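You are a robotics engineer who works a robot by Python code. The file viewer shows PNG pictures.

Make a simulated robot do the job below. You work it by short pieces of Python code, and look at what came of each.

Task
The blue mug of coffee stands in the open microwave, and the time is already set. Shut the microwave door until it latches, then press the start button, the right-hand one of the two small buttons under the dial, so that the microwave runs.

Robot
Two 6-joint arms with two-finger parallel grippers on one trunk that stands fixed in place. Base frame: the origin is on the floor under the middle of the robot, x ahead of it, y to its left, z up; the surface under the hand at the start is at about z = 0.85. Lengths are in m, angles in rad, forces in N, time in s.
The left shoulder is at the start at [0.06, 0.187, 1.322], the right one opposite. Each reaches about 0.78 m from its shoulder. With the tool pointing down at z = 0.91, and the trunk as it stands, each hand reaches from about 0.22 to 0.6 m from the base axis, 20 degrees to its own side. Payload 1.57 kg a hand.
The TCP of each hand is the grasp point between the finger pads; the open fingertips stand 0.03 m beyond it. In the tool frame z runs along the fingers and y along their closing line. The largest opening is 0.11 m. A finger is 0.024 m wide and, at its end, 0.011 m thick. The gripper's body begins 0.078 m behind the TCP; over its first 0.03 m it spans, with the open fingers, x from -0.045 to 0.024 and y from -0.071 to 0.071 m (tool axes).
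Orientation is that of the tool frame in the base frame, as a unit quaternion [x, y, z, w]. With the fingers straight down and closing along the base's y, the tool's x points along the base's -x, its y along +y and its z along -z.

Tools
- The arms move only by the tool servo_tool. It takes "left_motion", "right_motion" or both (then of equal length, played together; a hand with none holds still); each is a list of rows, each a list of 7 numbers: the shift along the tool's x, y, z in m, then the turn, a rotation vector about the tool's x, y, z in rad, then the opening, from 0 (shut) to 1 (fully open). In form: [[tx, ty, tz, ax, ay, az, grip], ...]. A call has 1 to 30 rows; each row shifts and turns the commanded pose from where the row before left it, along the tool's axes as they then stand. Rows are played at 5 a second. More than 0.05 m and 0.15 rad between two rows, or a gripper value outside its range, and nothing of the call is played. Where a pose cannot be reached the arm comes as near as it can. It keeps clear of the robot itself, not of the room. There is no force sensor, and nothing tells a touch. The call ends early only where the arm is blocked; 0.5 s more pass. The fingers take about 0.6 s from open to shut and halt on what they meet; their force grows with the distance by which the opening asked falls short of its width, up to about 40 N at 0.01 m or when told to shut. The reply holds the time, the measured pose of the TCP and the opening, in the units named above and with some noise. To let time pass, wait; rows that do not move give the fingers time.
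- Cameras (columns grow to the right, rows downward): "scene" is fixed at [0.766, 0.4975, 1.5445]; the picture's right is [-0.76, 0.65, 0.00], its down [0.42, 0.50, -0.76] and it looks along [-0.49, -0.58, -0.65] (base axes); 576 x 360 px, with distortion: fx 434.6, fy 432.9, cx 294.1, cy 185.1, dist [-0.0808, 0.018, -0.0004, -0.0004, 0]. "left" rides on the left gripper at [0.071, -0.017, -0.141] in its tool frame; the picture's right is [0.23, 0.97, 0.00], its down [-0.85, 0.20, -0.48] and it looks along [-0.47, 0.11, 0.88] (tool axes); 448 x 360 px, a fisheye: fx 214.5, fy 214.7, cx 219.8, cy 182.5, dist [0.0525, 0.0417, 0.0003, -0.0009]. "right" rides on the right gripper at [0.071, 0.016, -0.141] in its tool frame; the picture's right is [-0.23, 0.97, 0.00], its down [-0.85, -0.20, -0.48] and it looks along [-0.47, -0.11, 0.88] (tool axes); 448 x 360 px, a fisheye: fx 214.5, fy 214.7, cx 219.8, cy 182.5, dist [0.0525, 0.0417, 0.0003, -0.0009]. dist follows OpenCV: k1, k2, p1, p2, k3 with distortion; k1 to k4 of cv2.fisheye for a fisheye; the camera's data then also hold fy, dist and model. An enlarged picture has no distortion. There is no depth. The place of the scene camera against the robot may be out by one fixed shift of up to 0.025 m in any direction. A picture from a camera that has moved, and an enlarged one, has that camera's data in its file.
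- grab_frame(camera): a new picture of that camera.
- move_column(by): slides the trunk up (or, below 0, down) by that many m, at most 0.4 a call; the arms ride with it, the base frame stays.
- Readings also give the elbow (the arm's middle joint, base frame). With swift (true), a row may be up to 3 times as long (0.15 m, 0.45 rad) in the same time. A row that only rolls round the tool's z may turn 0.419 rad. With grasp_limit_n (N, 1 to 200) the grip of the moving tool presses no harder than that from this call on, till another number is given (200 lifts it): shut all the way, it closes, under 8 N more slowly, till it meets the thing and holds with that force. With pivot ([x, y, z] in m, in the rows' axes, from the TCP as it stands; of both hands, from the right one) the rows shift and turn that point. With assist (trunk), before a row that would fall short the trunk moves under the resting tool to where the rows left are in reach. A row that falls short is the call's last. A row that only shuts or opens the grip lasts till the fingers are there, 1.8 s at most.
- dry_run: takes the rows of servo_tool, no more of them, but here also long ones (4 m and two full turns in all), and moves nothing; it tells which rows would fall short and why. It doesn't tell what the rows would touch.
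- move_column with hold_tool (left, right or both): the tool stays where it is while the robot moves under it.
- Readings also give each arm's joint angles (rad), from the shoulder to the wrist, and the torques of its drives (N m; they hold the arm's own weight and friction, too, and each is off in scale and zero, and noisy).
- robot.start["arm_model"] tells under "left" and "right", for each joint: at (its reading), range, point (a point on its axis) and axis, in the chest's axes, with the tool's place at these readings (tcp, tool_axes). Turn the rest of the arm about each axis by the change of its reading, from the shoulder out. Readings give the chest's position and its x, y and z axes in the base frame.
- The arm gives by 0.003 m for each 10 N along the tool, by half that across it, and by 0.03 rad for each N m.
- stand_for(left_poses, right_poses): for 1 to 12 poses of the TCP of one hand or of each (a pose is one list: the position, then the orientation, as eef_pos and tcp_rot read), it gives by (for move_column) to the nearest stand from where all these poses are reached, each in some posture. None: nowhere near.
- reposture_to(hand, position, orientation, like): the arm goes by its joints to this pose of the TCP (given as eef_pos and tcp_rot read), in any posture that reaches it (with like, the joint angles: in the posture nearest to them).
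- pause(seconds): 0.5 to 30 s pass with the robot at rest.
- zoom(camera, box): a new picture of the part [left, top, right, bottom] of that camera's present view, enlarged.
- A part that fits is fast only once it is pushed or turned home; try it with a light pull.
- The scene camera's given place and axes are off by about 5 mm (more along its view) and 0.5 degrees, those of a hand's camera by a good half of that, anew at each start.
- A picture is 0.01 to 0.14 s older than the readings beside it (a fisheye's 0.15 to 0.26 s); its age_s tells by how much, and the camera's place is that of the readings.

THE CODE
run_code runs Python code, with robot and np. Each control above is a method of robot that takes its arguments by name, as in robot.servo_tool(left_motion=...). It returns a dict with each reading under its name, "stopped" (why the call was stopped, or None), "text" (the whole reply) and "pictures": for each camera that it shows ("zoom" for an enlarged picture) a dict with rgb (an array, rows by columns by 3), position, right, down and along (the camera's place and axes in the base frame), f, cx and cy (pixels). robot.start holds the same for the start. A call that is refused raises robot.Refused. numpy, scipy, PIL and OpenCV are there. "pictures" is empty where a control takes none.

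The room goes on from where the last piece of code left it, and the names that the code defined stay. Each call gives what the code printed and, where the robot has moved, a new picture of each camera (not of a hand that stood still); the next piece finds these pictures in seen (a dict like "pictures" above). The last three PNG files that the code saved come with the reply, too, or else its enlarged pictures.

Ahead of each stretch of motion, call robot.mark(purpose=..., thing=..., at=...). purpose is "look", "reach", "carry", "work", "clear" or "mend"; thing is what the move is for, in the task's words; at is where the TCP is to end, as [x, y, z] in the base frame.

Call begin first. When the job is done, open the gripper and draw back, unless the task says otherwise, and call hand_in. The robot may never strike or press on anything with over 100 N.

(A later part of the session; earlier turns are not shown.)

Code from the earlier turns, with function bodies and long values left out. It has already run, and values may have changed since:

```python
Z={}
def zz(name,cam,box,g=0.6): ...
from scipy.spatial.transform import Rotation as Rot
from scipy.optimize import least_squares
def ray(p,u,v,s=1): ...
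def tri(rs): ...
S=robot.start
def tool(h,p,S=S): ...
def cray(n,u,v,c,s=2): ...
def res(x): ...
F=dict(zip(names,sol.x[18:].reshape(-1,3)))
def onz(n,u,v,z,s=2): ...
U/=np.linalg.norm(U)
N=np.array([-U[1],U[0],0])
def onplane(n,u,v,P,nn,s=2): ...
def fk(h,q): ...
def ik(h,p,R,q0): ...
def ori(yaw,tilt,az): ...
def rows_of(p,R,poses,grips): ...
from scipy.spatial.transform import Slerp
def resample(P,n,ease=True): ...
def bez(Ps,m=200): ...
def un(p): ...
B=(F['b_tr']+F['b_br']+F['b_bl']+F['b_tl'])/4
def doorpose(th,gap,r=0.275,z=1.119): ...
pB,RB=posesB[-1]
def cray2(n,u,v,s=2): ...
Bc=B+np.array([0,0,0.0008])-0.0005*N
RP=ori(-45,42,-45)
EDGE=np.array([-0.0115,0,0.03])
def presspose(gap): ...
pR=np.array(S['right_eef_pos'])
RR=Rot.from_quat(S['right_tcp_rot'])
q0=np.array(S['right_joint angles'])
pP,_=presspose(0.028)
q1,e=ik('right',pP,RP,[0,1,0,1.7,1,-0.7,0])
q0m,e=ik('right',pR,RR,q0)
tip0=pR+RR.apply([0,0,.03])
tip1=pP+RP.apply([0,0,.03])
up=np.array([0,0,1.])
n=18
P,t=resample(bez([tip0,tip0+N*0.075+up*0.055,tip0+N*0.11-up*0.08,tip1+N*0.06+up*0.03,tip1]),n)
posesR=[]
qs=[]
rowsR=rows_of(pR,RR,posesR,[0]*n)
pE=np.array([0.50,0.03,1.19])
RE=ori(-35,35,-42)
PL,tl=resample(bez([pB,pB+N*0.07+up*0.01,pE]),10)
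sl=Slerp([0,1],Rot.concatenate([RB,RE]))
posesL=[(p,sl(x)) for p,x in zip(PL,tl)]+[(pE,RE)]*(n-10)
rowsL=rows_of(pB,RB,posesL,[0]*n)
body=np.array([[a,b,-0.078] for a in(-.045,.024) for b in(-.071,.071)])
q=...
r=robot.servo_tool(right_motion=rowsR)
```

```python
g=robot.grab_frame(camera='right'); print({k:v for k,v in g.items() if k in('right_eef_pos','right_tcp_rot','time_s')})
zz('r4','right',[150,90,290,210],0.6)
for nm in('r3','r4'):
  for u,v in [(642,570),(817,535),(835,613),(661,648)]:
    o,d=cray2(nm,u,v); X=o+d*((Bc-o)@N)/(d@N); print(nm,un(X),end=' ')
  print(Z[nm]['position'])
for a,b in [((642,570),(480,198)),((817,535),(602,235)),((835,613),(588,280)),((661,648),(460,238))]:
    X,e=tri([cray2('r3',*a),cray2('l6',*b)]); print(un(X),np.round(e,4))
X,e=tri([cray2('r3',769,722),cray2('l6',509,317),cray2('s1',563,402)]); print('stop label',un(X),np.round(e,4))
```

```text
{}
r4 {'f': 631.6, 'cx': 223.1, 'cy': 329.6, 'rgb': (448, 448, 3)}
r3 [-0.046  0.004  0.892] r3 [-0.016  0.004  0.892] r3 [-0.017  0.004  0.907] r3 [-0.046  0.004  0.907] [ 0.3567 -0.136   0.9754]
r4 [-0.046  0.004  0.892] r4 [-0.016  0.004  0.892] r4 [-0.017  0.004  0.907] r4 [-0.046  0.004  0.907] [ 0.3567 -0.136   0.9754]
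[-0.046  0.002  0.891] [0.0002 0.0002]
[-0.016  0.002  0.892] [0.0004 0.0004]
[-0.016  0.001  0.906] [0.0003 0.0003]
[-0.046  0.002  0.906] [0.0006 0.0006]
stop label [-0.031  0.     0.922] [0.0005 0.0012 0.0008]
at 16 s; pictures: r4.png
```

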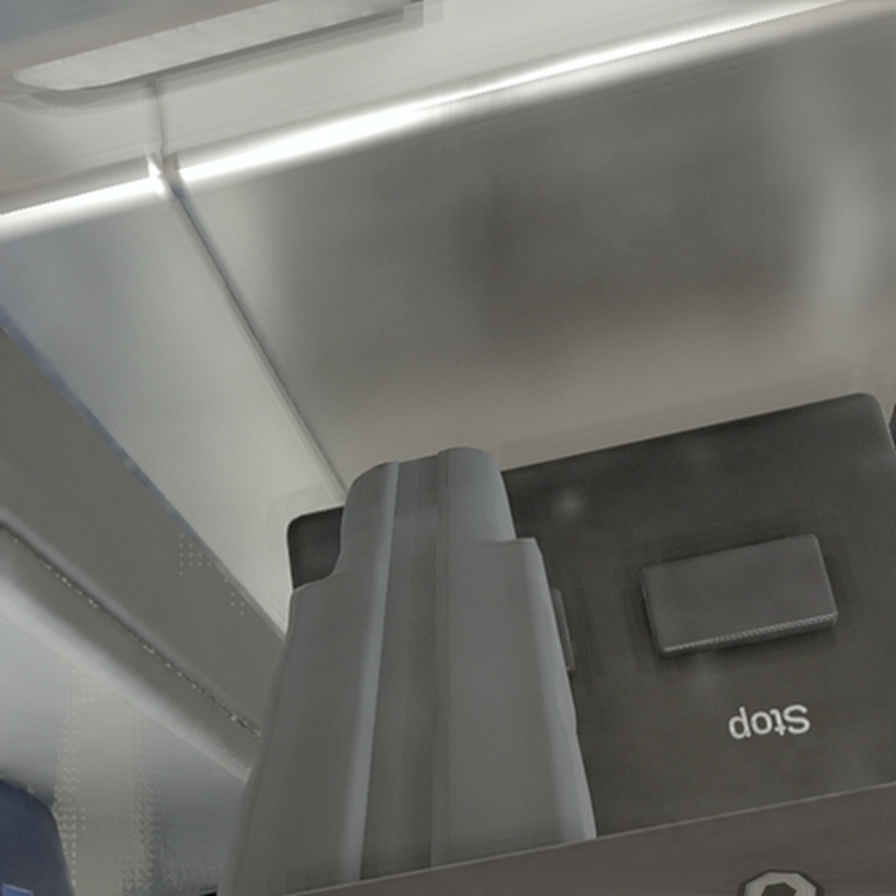

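```python
pM=np.array(r['right_eef_pos']); RM=Rot.from_quat(r['right_tcp_rot'])
e0=pM+RM.apply(EDGE)
def pt(u,n,z): return F['p_tl']*[1,1,0]+U*u+N*n+up*z
posesP=[(pt(-0.0753,n,z)-RM.apply(EDGE),RM) for n,z in [(0.024,0.902),(0.013,0.9005),(0.006,0.9005),(0.0015,0.9005),(-0.002,0.9005)]]
rowsP=rows_of(pM,RM,posesP,[0]*5)
robot.mark(purpose='work',thing='start button',at=[float(x) for x in posesP[-1][0]])
r=robot.servo_tool(right_motion=rowsP); print(r['text'])
print('edge',un(tool('right',EDGE,r)))
zz('s12','scene',[135,150,215,210],0.6); zz('s13','scene',[20,70,200,250],0.8)
```

```text
time_s: 17.0
left_eef_pos: [0.4971, 0.0325, 1.1903]
left_tcp_rot: [0.288, 0.909, -0.125, 0.275]
left_opening: 0.0001
left_joint angles: [-0.192, 0.452, 0.0, 2.005, 1.14, 0.33, -1.459]
left_joint torques: [1.52, -10.04, -0.39, -5.56, 0.28, 0.01, -0.02]
left_elbow: [0.2122, 0.1605, 1.5659]
right_eef_pos: [0.4686, -0.2709, 0.9126]
right_tcp_rot: [0.357, 0.864, -0.137, 0.327]
right_opening: 0.0
right_joint angles: [-0.098, 1.363, 0.0, 1.868, 0.813, -0.782, 0.094]
right_joint torques: [2.97, -14.14, 0.18, -3.18, 0.34, -2.79, -0.19]
right_elbow: [0.3442, -0.1581, 1.3471]
right joints allow a turn about the tool's z of: [2.793, -2.967]
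trunk travel left (down, up): [-0.85, 0.14]
chest position: [-0.0007, 0.0022, 1.3215]
chest axes: [[1.0, 0.0003, 0.0001], [-0.0003, 1.0, -0.0017], [-0.0001, 0.0017, 1.0]]
edge [-0.075  0.004  0.898]
s12 {'f': 2557.0, 'cx': 994.4, 'cy': 209.3, 'rgb': (358, 576, 3)}
s13 {'f': 832.4, 'cx': 604.2, 'cy': 229.2, 'rgb': (358, 576, 3)}
at 19 s; pictures: scene, right, s12.png, s13.png
```

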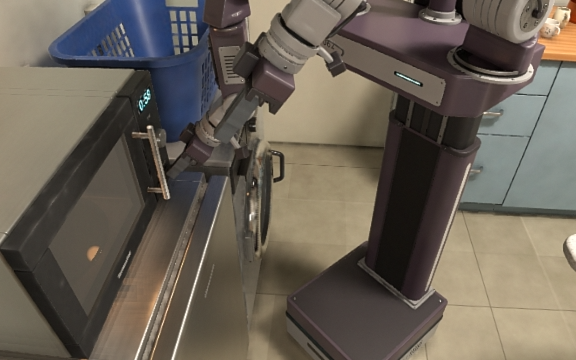

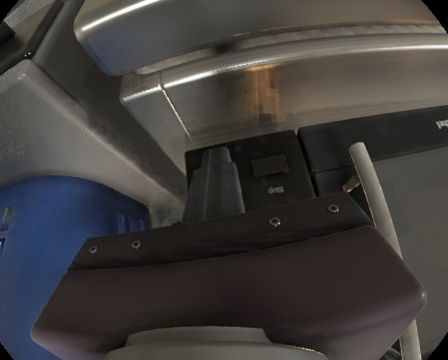

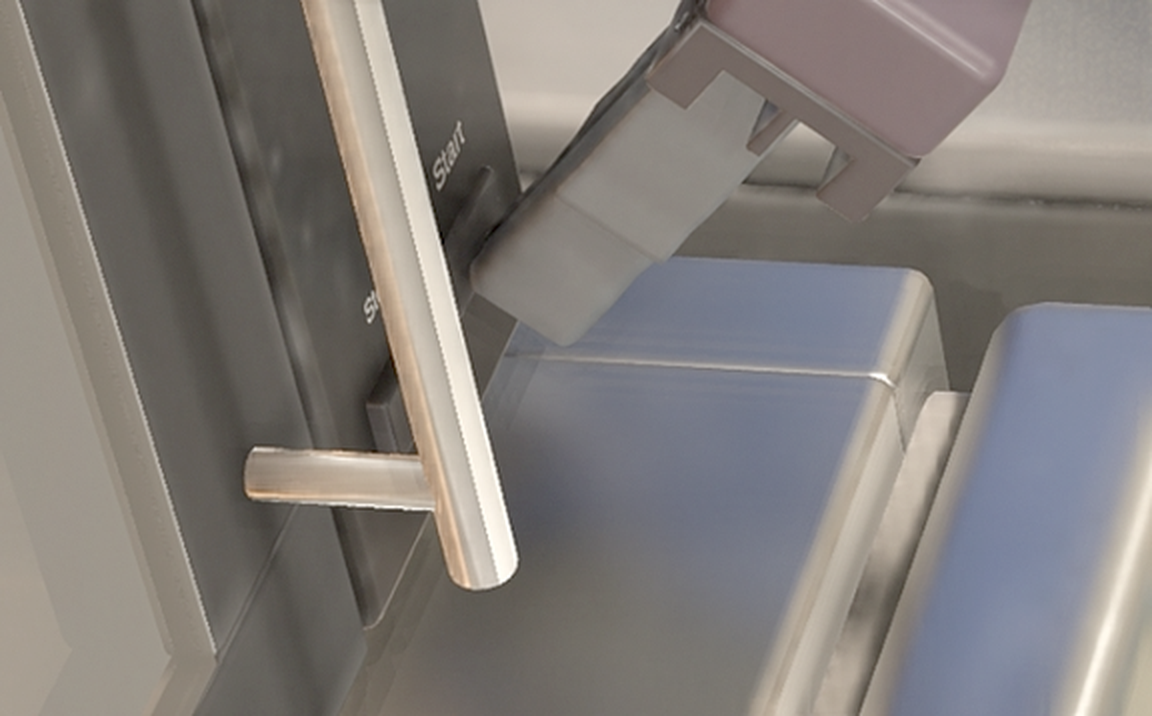

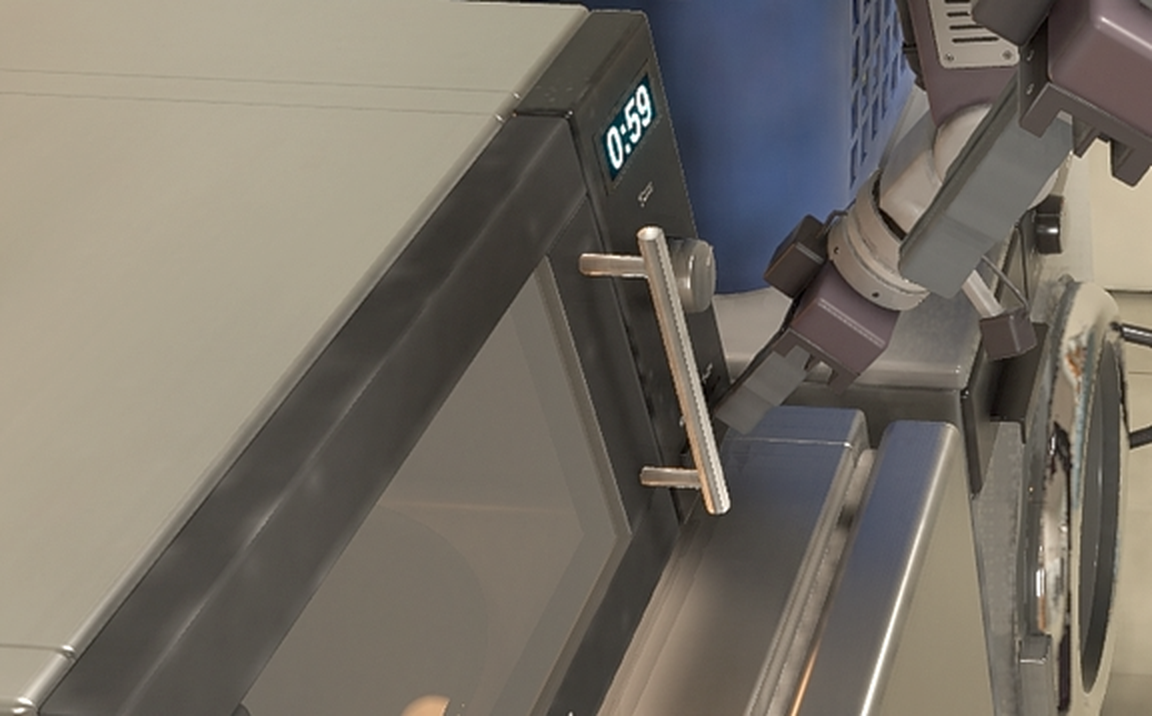

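```python
pC=posesP[-1][0]; pF=pC+N*0.115+up*0.085; RF=ori(-45,30,-45)
PP,tp=resample(bez([pC,pC+N*0.06,pF]),8)
sl=Slerp([0,1],Rot.concatenate([RM,RF]))
posesF=[(p,sl(x)) for p,x in zip(PP,tp)]
gr=[0,0,0,1,1,1,1,1]
rowsF=rows_of(pC,RM,posesF,gr); rowsLo=[[0,0,0,0,0,0,g] for g in gr]
q=r['right_joint angles']; ok=True
for p,R in posesF:
    q,e=ik('right',p,R,q); ok&=e<1e-3
print(q.round(2),ok)
dr=robot.dry_run(left_motion=rowsLo,right_motion=rowsF)['text']; print(dr)
if ok and 'every row is in reach' in dr:
    robot.mark(purpose='clear',thing='start button',at=[float(x) for x in pF])
    r=robot.servo_tool(left_motion=rowsLo,right_motion=rowsF); print(r['text'])
    zz('s14','scene',[20,70,200,250],0.8); zz('l7','left',[50,60,300,240],0.7)
```

```text
[-0.31  0.94  0.    2.3   0.96 -0.57  0.16] True
every row is in reach
time_s: 23.9
left_eef_pos: [0.4983, 0.0303, 1.1906]
left_tcp_rot: [0.289, 0.91, -0.124, 0.272]
left_opening: 0.1096
left_joint angles: [-0.192, 0.454, 0.0, 2.0, 1.119, 0.333, -1.436]
left_joint torques: [0.63, -10.92, -0.23, -5.22, 0.27, -0.15, -0.12]
left_elbow: [0.2122, 0.1605, 1.5659]
right_eef_pos: [0.3919, -0.1935, 0.9976]
right_tcp_rot: [0.367, 0.893, -0.099, 0.242]
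right_opening: 0.1099
right_joint angles: [-0.321, 0.948, 0.0, 2.311, 0.937, -0.593, 0.192]
right_joint torques: [0.12, -9.14, -0.16, -0.76, 0.11, -0.58, -0.2]
right_elbow: [0.2994, -0.1069, 1.4624]
left joints allow a turn about the tool's z of: [1.571, -4.363]
right joints allow a turn about the tool's z of: [2.793, -3.142]
trunk travel left (down, up): [-0.85, 0.14]
chest position: [0.0018, 0.0005, 1.3221]
chest axes: [[1.0, 0.0, -0.0012], [0.0, 1.0, -0.0001], [0.0012, 0.0001, 1.0]]
s14 {'f': 832.4, 'cx': 604.2, 'cy': 229.2, 'rgb': (358, 576, 3)}
l7 {'f': 304.6, 'cx': 317.8, 'cy': 288.6, 'rgb': (448, 448, 3)}
at 26 s; pictures: scene, right, left, s14.png, l7.png
```

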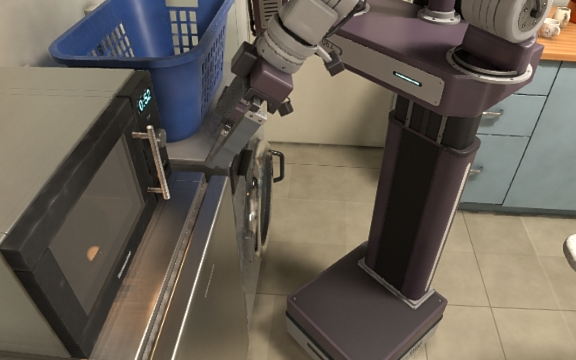

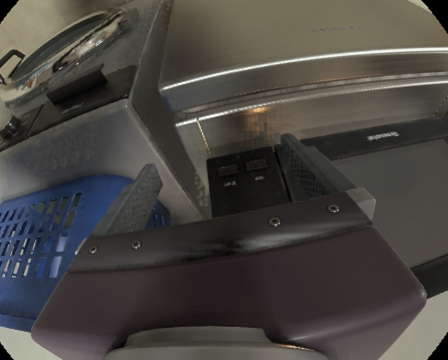

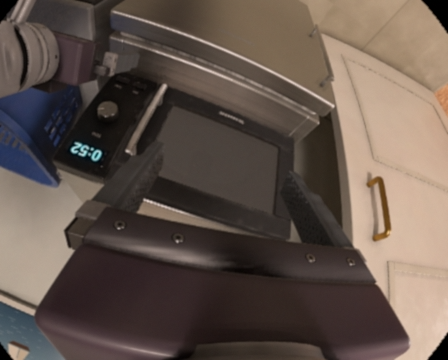

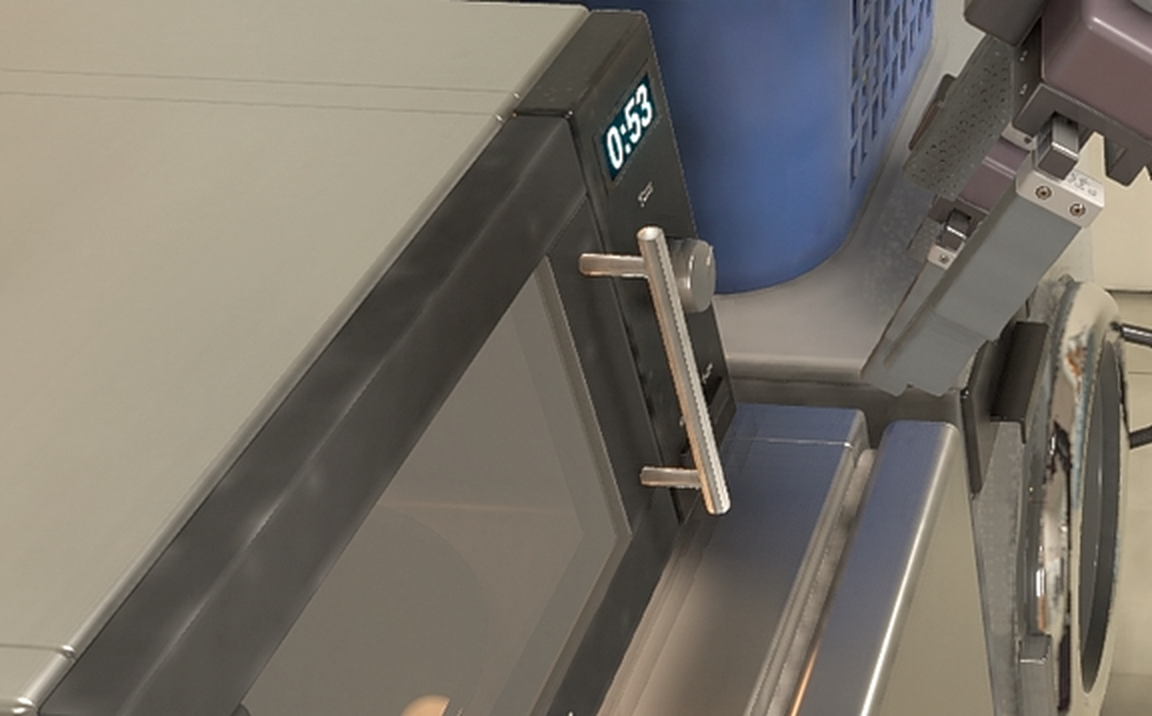

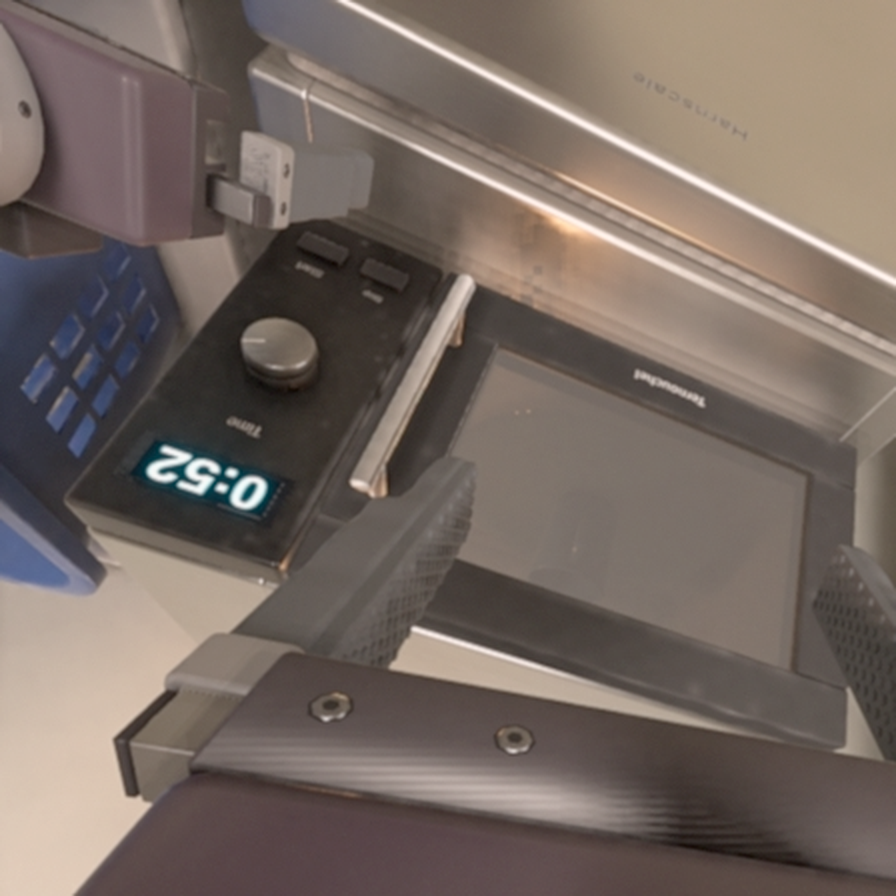

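Request:
hand_in()

```text
Handed in.
```

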